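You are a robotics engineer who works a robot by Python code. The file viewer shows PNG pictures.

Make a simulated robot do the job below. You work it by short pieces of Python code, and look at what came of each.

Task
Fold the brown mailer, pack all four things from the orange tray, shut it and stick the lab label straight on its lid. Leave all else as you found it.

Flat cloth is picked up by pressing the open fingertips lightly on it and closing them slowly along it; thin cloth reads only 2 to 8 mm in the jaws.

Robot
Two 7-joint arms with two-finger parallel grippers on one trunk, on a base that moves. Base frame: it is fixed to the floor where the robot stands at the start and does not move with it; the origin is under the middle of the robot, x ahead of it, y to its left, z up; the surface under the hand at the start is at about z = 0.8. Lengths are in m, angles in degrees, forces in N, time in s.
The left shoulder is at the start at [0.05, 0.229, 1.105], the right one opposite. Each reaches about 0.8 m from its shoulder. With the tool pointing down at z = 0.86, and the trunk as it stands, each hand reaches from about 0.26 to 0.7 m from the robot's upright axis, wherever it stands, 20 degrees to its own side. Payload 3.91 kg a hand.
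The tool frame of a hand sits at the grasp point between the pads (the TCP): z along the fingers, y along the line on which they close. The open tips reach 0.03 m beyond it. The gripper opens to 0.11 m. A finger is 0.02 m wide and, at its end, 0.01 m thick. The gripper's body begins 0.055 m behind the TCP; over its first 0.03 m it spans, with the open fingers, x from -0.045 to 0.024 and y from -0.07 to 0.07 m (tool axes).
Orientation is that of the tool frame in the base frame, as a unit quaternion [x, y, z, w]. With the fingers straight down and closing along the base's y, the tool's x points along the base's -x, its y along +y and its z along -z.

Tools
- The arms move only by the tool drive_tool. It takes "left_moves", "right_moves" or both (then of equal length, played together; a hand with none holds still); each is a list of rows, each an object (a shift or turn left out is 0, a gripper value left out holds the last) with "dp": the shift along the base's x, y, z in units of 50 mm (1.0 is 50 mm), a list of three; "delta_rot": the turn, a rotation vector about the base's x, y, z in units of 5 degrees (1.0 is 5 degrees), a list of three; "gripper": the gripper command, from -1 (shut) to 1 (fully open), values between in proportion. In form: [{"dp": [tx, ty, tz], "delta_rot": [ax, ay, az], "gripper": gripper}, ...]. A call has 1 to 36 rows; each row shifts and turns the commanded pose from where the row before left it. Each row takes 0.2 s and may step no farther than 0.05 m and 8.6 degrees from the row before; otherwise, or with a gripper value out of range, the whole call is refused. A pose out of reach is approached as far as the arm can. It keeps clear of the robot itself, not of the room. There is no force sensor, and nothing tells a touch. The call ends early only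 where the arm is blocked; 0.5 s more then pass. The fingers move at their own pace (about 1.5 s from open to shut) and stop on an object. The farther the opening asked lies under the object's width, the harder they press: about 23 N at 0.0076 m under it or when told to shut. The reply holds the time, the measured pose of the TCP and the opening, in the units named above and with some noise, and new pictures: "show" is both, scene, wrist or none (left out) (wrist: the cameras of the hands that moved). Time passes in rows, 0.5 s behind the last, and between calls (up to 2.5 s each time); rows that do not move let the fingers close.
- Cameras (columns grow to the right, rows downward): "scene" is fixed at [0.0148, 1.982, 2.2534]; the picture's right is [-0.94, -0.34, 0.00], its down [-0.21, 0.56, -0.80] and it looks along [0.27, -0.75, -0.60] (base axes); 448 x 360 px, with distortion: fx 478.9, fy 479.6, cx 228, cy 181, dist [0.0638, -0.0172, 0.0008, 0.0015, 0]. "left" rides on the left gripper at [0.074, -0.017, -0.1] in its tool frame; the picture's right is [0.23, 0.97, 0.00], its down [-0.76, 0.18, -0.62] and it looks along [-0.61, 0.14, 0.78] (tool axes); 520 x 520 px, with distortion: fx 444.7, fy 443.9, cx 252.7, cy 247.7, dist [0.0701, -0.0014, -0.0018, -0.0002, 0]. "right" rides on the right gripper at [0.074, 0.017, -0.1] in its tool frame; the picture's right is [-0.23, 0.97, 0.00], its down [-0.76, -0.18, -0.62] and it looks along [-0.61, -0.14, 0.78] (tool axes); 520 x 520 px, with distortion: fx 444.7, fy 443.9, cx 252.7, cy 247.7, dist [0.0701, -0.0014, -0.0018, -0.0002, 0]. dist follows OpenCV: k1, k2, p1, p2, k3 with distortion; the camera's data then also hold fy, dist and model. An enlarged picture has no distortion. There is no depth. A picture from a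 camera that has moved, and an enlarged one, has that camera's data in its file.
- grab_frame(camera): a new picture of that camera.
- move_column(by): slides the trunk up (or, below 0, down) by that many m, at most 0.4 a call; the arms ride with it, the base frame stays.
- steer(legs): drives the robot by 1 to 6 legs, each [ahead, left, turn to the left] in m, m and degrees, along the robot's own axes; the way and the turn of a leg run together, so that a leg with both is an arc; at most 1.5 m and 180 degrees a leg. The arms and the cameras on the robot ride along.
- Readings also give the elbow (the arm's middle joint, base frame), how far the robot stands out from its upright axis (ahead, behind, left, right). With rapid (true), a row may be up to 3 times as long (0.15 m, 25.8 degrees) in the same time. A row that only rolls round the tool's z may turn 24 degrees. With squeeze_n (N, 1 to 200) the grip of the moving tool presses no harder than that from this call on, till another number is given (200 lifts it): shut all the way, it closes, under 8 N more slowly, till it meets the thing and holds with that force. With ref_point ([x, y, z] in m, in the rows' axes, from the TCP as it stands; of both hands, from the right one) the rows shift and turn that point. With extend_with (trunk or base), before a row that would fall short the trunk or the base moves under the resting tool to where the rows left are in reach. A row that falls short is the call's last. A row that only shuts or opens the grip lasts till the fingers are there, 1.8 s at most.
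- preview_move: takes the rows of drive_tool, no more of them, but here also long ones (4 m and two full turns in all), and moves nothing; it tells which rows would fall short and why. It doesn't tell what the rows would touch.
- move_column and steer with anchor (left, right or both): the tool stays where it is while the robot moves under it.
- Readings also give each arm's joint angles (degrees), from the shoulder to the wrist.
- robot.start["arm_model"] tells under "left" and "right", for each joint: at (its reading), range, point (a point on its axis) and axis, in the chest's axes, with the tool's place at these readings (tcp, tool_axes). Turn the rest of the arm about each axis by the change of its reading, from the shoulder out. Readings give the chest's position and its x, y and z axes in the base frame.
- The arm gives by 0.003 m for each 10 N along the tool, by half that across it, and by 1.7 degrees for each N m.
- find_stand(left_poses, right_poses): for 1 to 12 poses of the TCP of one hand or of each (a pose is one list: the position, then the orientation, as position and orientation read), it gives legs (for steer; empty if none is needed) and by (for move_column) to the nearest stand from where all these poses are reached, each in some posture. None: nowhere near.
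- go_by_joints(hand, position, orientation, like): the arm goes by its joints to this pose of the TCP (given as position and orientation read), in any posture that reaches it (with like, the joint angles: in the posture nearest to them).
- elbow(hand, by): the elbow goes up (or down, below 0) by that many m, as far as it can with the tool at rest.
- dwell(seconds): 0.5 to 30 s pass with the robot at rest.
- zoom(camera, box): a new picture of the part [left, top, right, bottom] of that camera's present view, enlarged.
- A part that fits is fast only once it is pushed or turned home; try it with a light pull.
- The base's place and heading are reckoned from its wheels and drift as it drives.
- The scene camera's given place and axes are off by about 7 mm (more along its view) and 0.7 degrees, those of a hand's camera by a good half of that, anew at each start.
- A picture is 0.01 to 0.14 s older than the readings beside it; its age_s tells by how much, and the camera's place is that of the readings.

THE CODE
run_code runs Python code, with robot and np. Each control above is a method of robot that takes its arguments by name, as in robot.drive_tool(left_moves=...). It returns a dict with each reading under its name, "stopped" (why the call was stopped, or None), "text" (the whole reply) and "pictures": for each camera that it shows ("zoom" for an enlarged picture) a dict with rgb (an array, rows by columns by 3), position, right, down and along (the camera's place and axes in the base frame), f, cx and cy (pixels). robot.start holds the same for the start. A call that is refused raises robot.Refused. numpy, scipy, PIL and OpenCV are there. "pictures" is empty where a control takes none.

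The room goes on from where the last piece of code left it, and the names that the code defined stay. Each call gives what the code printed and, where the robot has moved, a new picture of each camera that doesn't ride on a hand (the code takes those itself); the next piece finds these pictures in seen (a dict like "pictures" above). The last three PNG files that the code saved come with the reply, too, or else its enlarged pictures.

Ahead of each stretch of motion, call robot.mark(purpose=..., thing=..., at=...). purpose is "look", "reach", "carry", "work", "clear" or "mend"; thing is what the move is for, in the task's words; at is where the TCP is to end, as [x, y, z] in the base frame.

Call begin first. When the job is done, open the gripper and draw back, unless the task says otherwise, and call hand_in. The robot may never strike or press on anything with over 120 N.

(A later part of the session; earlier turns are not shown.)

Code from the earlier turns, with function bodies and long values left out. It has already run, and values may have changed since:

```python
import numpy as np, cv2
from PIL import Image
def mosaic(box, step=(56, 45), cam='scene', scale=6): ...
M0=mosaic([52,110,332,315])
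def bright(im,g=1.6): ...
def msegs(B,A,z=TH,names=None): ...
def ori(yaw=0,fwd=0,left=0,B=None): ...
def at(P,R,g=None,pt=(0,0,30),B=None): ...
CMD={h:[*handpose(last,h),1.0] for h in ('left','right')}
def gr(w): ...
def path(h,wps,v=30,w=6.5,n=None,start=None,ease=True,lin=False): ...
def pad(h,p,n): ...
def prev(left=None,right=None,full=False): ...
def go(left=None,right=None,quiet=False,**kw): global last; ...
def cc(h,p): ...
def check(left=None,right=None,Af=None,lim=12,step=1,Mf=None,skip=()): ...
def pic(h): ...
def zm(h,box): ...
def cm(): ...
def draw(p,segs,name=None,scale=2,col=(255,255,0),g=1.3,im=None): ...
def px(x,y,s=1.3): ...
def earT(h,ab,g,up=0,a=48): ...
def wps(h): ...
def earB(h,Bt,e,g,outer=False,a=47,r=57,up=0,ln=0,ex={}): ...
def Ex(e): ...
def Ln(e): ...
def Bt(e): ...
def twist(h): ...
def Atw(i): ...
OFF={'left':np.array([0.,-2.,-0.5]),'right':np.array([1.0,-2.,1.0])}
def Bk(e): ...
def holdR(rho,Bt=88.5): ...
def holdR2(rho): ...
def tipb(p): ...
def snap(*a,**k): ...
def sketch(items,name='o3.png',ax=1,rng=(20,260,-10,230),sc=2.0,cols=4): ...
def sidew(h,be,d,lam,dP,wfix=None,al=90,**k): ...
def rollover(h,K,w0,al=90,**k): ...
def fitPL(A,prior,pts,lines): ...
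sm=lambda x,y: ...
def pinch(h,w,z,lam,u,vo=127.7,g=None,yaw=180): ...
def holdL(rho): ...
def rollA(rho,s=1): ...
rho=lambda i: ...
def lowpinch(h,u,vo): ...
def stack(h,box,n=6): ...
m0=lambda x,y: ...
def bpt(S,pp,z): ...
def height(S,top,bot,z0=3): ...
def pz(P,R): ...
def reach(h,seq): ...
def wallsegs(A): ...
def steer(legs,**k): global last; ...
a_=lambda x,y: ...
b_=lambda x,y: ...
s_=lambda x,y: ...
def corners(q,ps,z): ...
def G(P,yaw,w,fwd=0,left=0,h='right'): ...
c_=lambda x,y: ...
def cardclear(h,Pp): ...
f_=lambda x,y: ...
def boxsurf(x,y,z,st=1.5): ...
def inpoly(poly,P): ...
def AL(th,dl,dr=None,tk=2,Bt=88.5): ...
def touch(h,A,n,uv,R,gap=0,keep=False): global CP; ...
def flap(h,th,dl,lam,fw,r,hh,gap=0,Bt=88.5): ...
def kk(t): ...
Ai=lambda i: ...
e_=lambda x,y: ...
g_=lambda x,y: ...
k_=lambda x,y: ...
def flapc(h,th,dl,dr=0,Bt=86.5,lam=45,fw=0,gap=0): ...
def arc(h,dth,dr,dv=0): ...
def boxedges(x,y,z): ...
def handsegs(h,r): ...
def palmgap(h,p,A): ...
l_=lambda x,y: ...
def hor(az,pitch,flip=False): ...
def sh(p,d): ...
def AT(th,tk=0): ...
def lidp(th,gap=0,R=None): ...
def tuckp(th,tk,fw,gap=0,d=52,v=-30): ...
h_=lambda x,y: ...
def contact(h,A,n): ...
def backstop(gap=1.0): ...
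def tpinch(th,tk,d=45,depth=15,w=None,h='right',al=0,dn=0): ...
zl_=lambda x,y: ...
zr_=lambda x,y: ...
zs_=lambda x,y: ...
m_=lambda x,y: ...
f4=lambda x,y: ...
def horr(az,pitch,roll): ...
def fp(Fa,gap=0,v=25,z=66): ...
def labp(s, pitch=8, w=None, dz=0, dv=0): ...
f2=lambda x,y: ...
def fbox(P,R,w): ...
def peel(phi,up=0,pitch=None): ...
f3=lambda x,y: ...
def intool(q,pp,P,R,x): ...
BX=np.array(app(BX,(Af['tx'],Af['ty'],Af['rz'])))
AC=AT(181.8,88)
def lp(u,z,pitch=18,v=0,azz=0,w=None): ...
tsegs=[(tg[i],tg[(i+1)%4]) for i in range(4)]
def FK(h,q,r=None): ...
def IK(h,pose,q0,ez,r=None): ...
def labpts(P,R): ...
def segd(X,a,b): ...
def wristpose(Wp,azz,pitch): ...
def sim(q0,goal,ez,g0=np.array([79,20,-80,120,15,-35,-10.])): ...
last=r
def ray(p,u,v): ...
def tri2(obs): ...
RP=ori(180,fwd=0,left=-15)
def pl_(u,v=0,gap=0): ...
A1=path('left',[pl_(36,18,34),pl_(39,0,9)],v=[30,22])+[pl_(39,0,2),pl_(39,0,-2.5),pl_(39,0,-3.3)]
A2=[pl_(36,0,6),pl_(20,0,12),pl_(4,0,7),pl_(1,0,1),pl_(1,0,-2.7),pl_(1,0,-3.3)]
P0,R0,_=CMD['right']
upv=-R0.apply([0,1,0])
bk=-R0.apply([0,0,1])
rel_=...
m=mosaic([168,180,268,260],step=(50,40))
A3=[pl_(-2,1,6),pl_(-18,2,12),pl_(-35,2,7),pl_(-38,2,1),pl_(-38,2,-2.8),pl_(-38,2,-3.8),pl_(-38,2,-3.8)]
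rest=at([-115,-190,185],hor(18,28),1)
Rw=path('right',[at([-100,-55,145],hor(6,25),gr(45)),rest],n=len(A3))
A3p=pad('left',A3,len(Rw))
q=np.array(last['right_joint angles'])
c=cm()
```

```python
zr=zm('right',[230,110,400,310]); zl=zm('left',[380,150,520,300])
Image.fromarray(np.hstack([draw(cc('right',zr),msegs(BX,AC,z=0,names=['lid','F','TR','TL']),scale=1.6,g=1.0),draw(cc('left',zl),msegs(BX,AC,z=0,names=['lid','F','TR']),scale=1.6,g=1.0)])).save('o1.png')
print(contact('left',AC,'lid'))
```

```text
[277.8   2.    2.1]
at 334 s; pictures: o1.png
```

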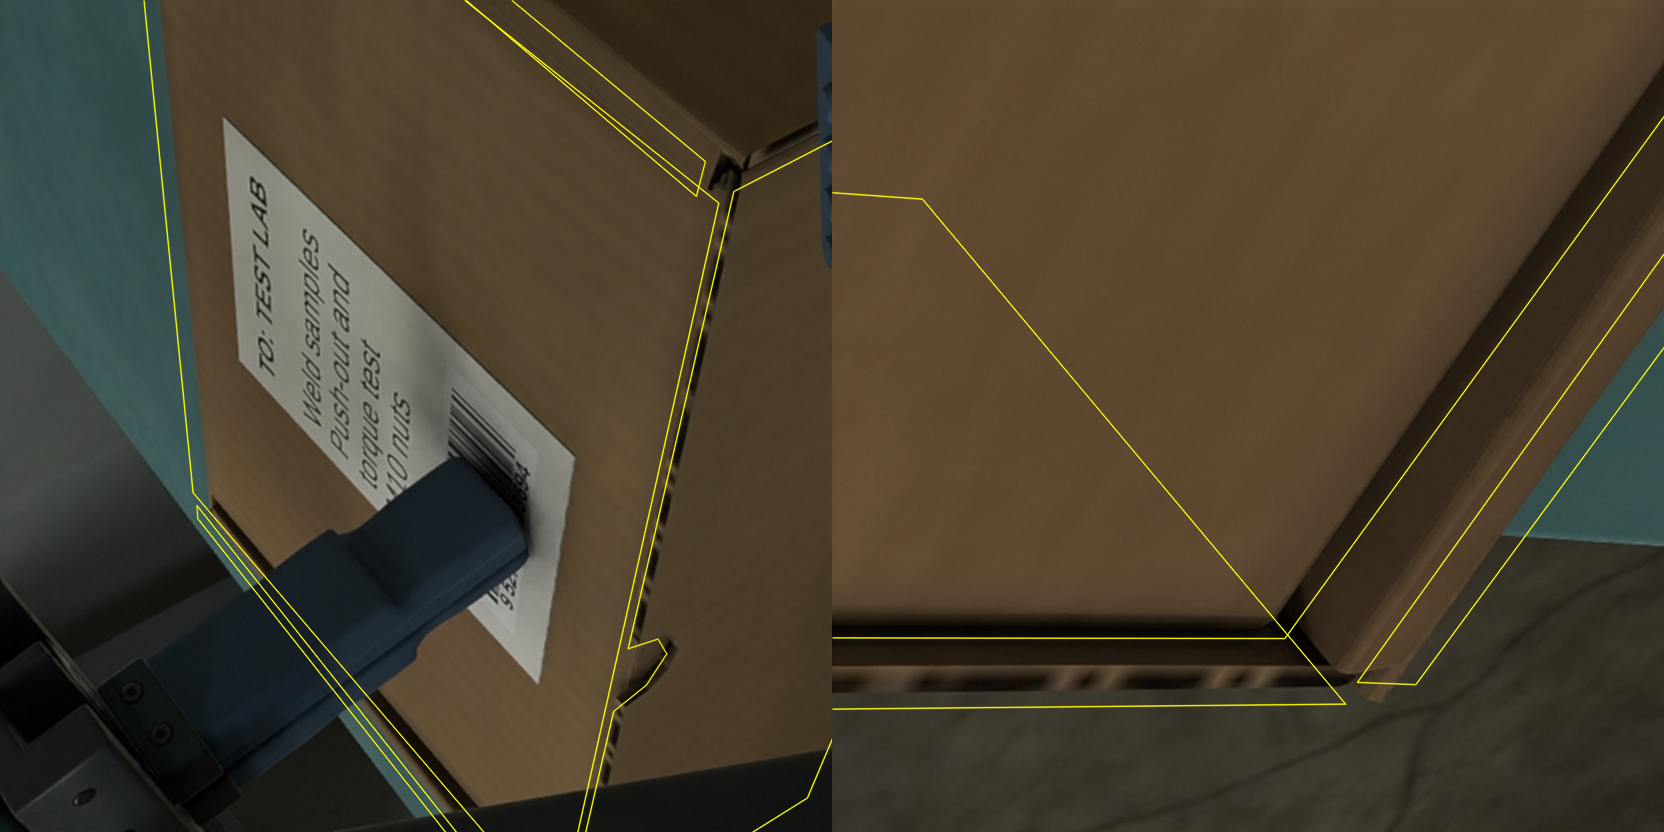

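```python
r=go([pl_(-38,2,-5.5),pl_(-38,2,-6.8)])
print(contact('left',AC,'lid'))
```

```text
left tip [-42.   -7.2  77.9] meas-cmd [-0.8 -1.7  4.3] [-0.1 -0.  -0.3] grip 0.1 q [ 96  43 -96  93 -76  76  51] elb [-238.  276.  300.]
right tip [-113.4 -189.6  184.8] meas-cmd [ 1.5  0.6 -0.3] [ 0.  -0.1 -0.3] grip 109.4 q [ 77  35 -74 140  28 -90 -15] elb [-263. -540.  218.]
t 335.0 stopped None chest z 1.0731
[278.6   2.    2.3]
at 335 s; pictures: scene
```

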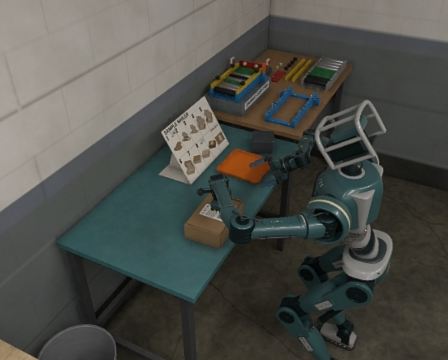

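```python
def hop(u0,u1,dep): return [pl_(u0+1,2,3),pl_((u0+u1)/2,2,9),pl_(u1-2,2,4),pl_(u1,2,-2.5),pl_(u1,2,dep),pl_(u1,2,dep)]
H1=hop(-38,1,-6); H2=hop(1,39,-6)
robot.mark(purpose='work',thing='press the lab label onto the lid',at=[float(x) for x in H2[-1][0]])
r=go(H1); r=go(H2)
lrest=at([-40,170,215],ori(180,fwd=0,left=-20),1)
X1=path('left',[pl_(39,3,14),at([25,45,150],ori(180,fwd=0,left=-17),gr(40)),lrest],v=[14,35,42])
check(X1,None,AC,lim=25); prev(left=X1)
robot.mark(purpose='clear',thing='mailer',at=[float(x) for x in lrest[0]])
r=go(X1)
c=cm(); m=mosaic([140,110,308,270],step=(56,40))
Image.fromarray(np.hstack([draw(cc(h,c[h]),[],scale=1.5,g=1.0) for h in c])).save('o1.png')
Image.fromarray(draw(cc('scene',m),[],scale=1.2)).save('o2.png')
```

```text
left tip [-2.6 -8.3 80.9] meas-cmd [-0.5 -2.8  5.3] [-0.3 -0.1 -0.2] grip 0.1 q [ 95  38 -95  82 -75  78  45] elb [-224.  253.  296.]
right tip [-113.  -189.4  185.1] meas-cmd [1.9 0.5 0. ] [-0.1 -0.2  0.3] grip 109.4 q [ 77  35 -74 140  28 -90 -15] elb [-266. -541.  220.]
t 336.3 stopped None chest z 1.0732
left tip [34.4 -7.2 80.9] meas-cmd [-1.3 -1.7  4.1] [-0.2  0.1 -0.4] grip 0.1 q [ 94  32 -94  68 -74  81  38] elb [-205.  227.  292.]
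right tip [-113.4 -189.2  185. ] meas-cmd [ 1.6  0.7 -0.1] [-0.1 -0.2  0.3] grip 109.4 q [ 77  35 -74 140  28 -90 -15] elb [-267. -541.  215.]
t 337.7 stopped None chest z 1.0732
10 rows; close: {'Lfing-lid': (-0.1, 0)}
10 rows: every row is in reach
left tip [-39.5 170.5 215.3] meas-cmd [0.4 0.5 0.3] [-0.  -0.2 -0. ] grip 109.7 q [107  60 -87  79 -66  99  28] elb [-306.  342.  325.]
right tip [-113.8 -190.7  184.4] meas-cmd [ 1.2 -0.7 -0.7] [-0.1 -0.1  0.2] grip 109.4 q [ 77  35 -74 141  28 -90 -15] elb [-266. -539.  220.]
t 340.2 stopped None chest z 1.0745
at 340 s; pictures: scene, o1.png, o2.png
```

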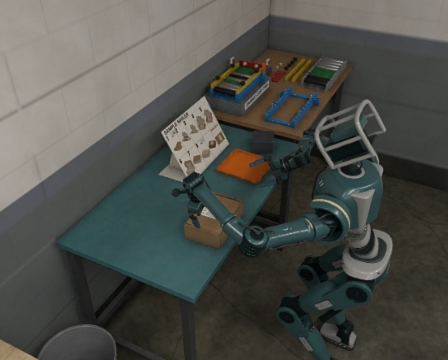

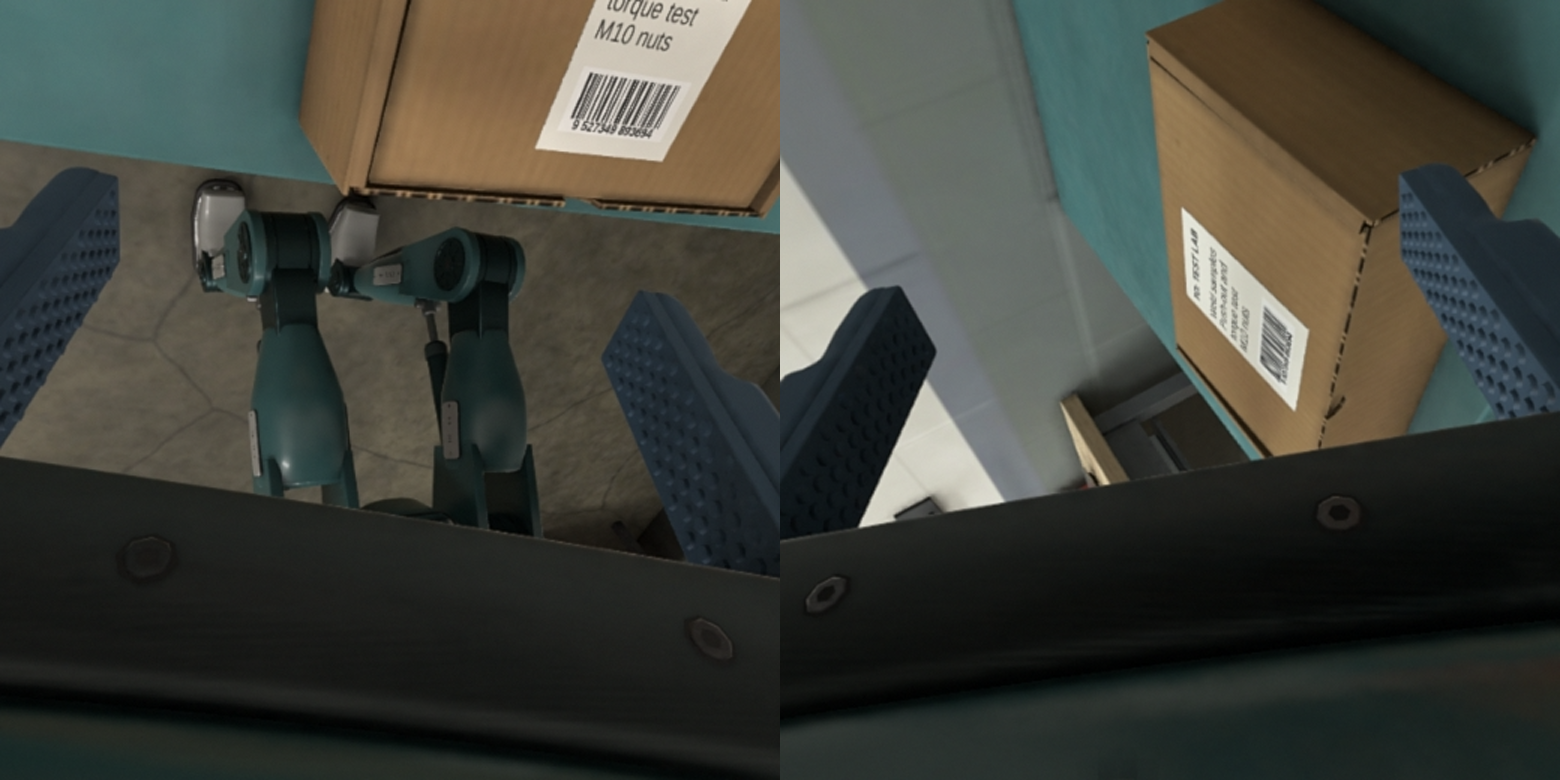

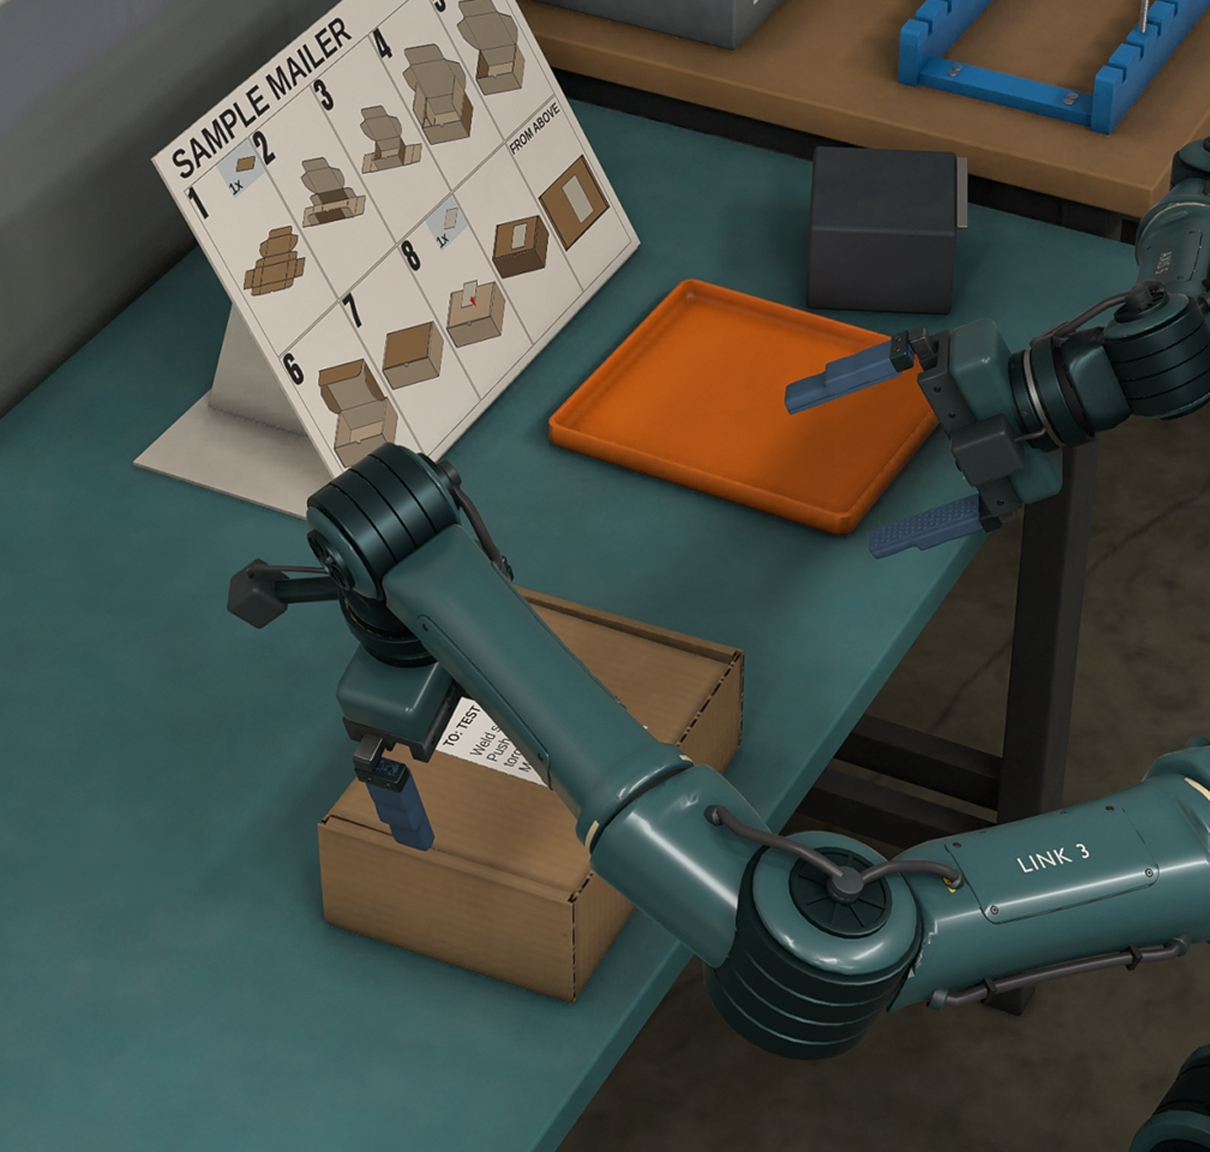

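```python
qL=cc('left',c['left']); g=lambda x,y:px(x,y,1.5)
def onlid(pp):
    z=78
    for _ in range(4): X=bpt(qL,pp,z); z=78.9+(X[0]-0.9)*5/160.2
    return X
ll=[onlid(g(*p)) for p in [(536,149),(594,1),(663,161),(751,1)]]; le=[onlid(g(*p)) for p in [(368,181),(410,1),(750,203)]]
an=lambda a,b:np.degrees(np.arctan2(*(b-a)[1::-1]))
print(np.round(ll,1),np.round(le,1)); print('label sides',an(ll[0],ll[1]).round(1),an(ll[2],ll[3]).round(1),'lid side',an(le[0],le[1]).round(1),'label end',an(ll[2],ll[0]).round(1),'lid front',an(le[2],le[0]).round(1))
# start picture resampled into the present mosaic
H,W=m['rgb'].shape[:2]; U,V=np.meshgrid(np.arange(W,dtype=np.float32),np.arange(H,dtype=np.float32))
mx=((U-m['cx'])/m['f']*M0['f']+M0['cx']).astype(np.float32); my=((V-m['cy'])/m['f']*M0['f']+M0['cy']).astype(np.float32)
s0=cv2.remap(M0['rgb'],mx,my,cv2.INTER_LINEAR)
Image.fromarray(bright((s0//2+m['rgb']//2).astype(np.uint8),1.3)).save('o1.png')
```

```text
[[-57.5  39.4  77.1]
 [  2.   40.8  78.9]
 [-57.5 -36.1  77.1]
 [ 12.4 -35.6  79.3]] [[ -78.7  116.9   76.4]
 [  -9.5  117.5   78.6]
 [ -76.5 -111.7   76.5]]
label sides 1.3 0.4 lid side 0.5 label end 90.0 lid front 90.5
at 340 s; pictures: o1.png
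```

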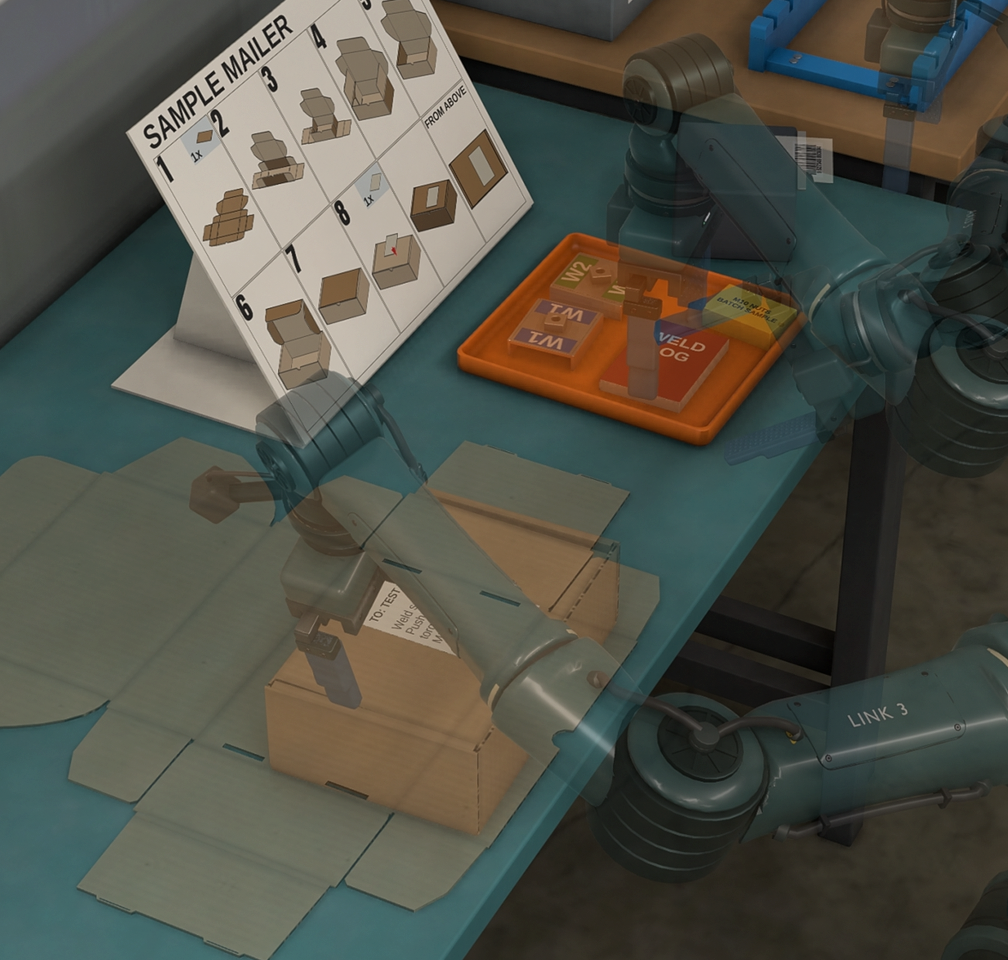

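Request:
hand_in()

```text
Handed in.
```

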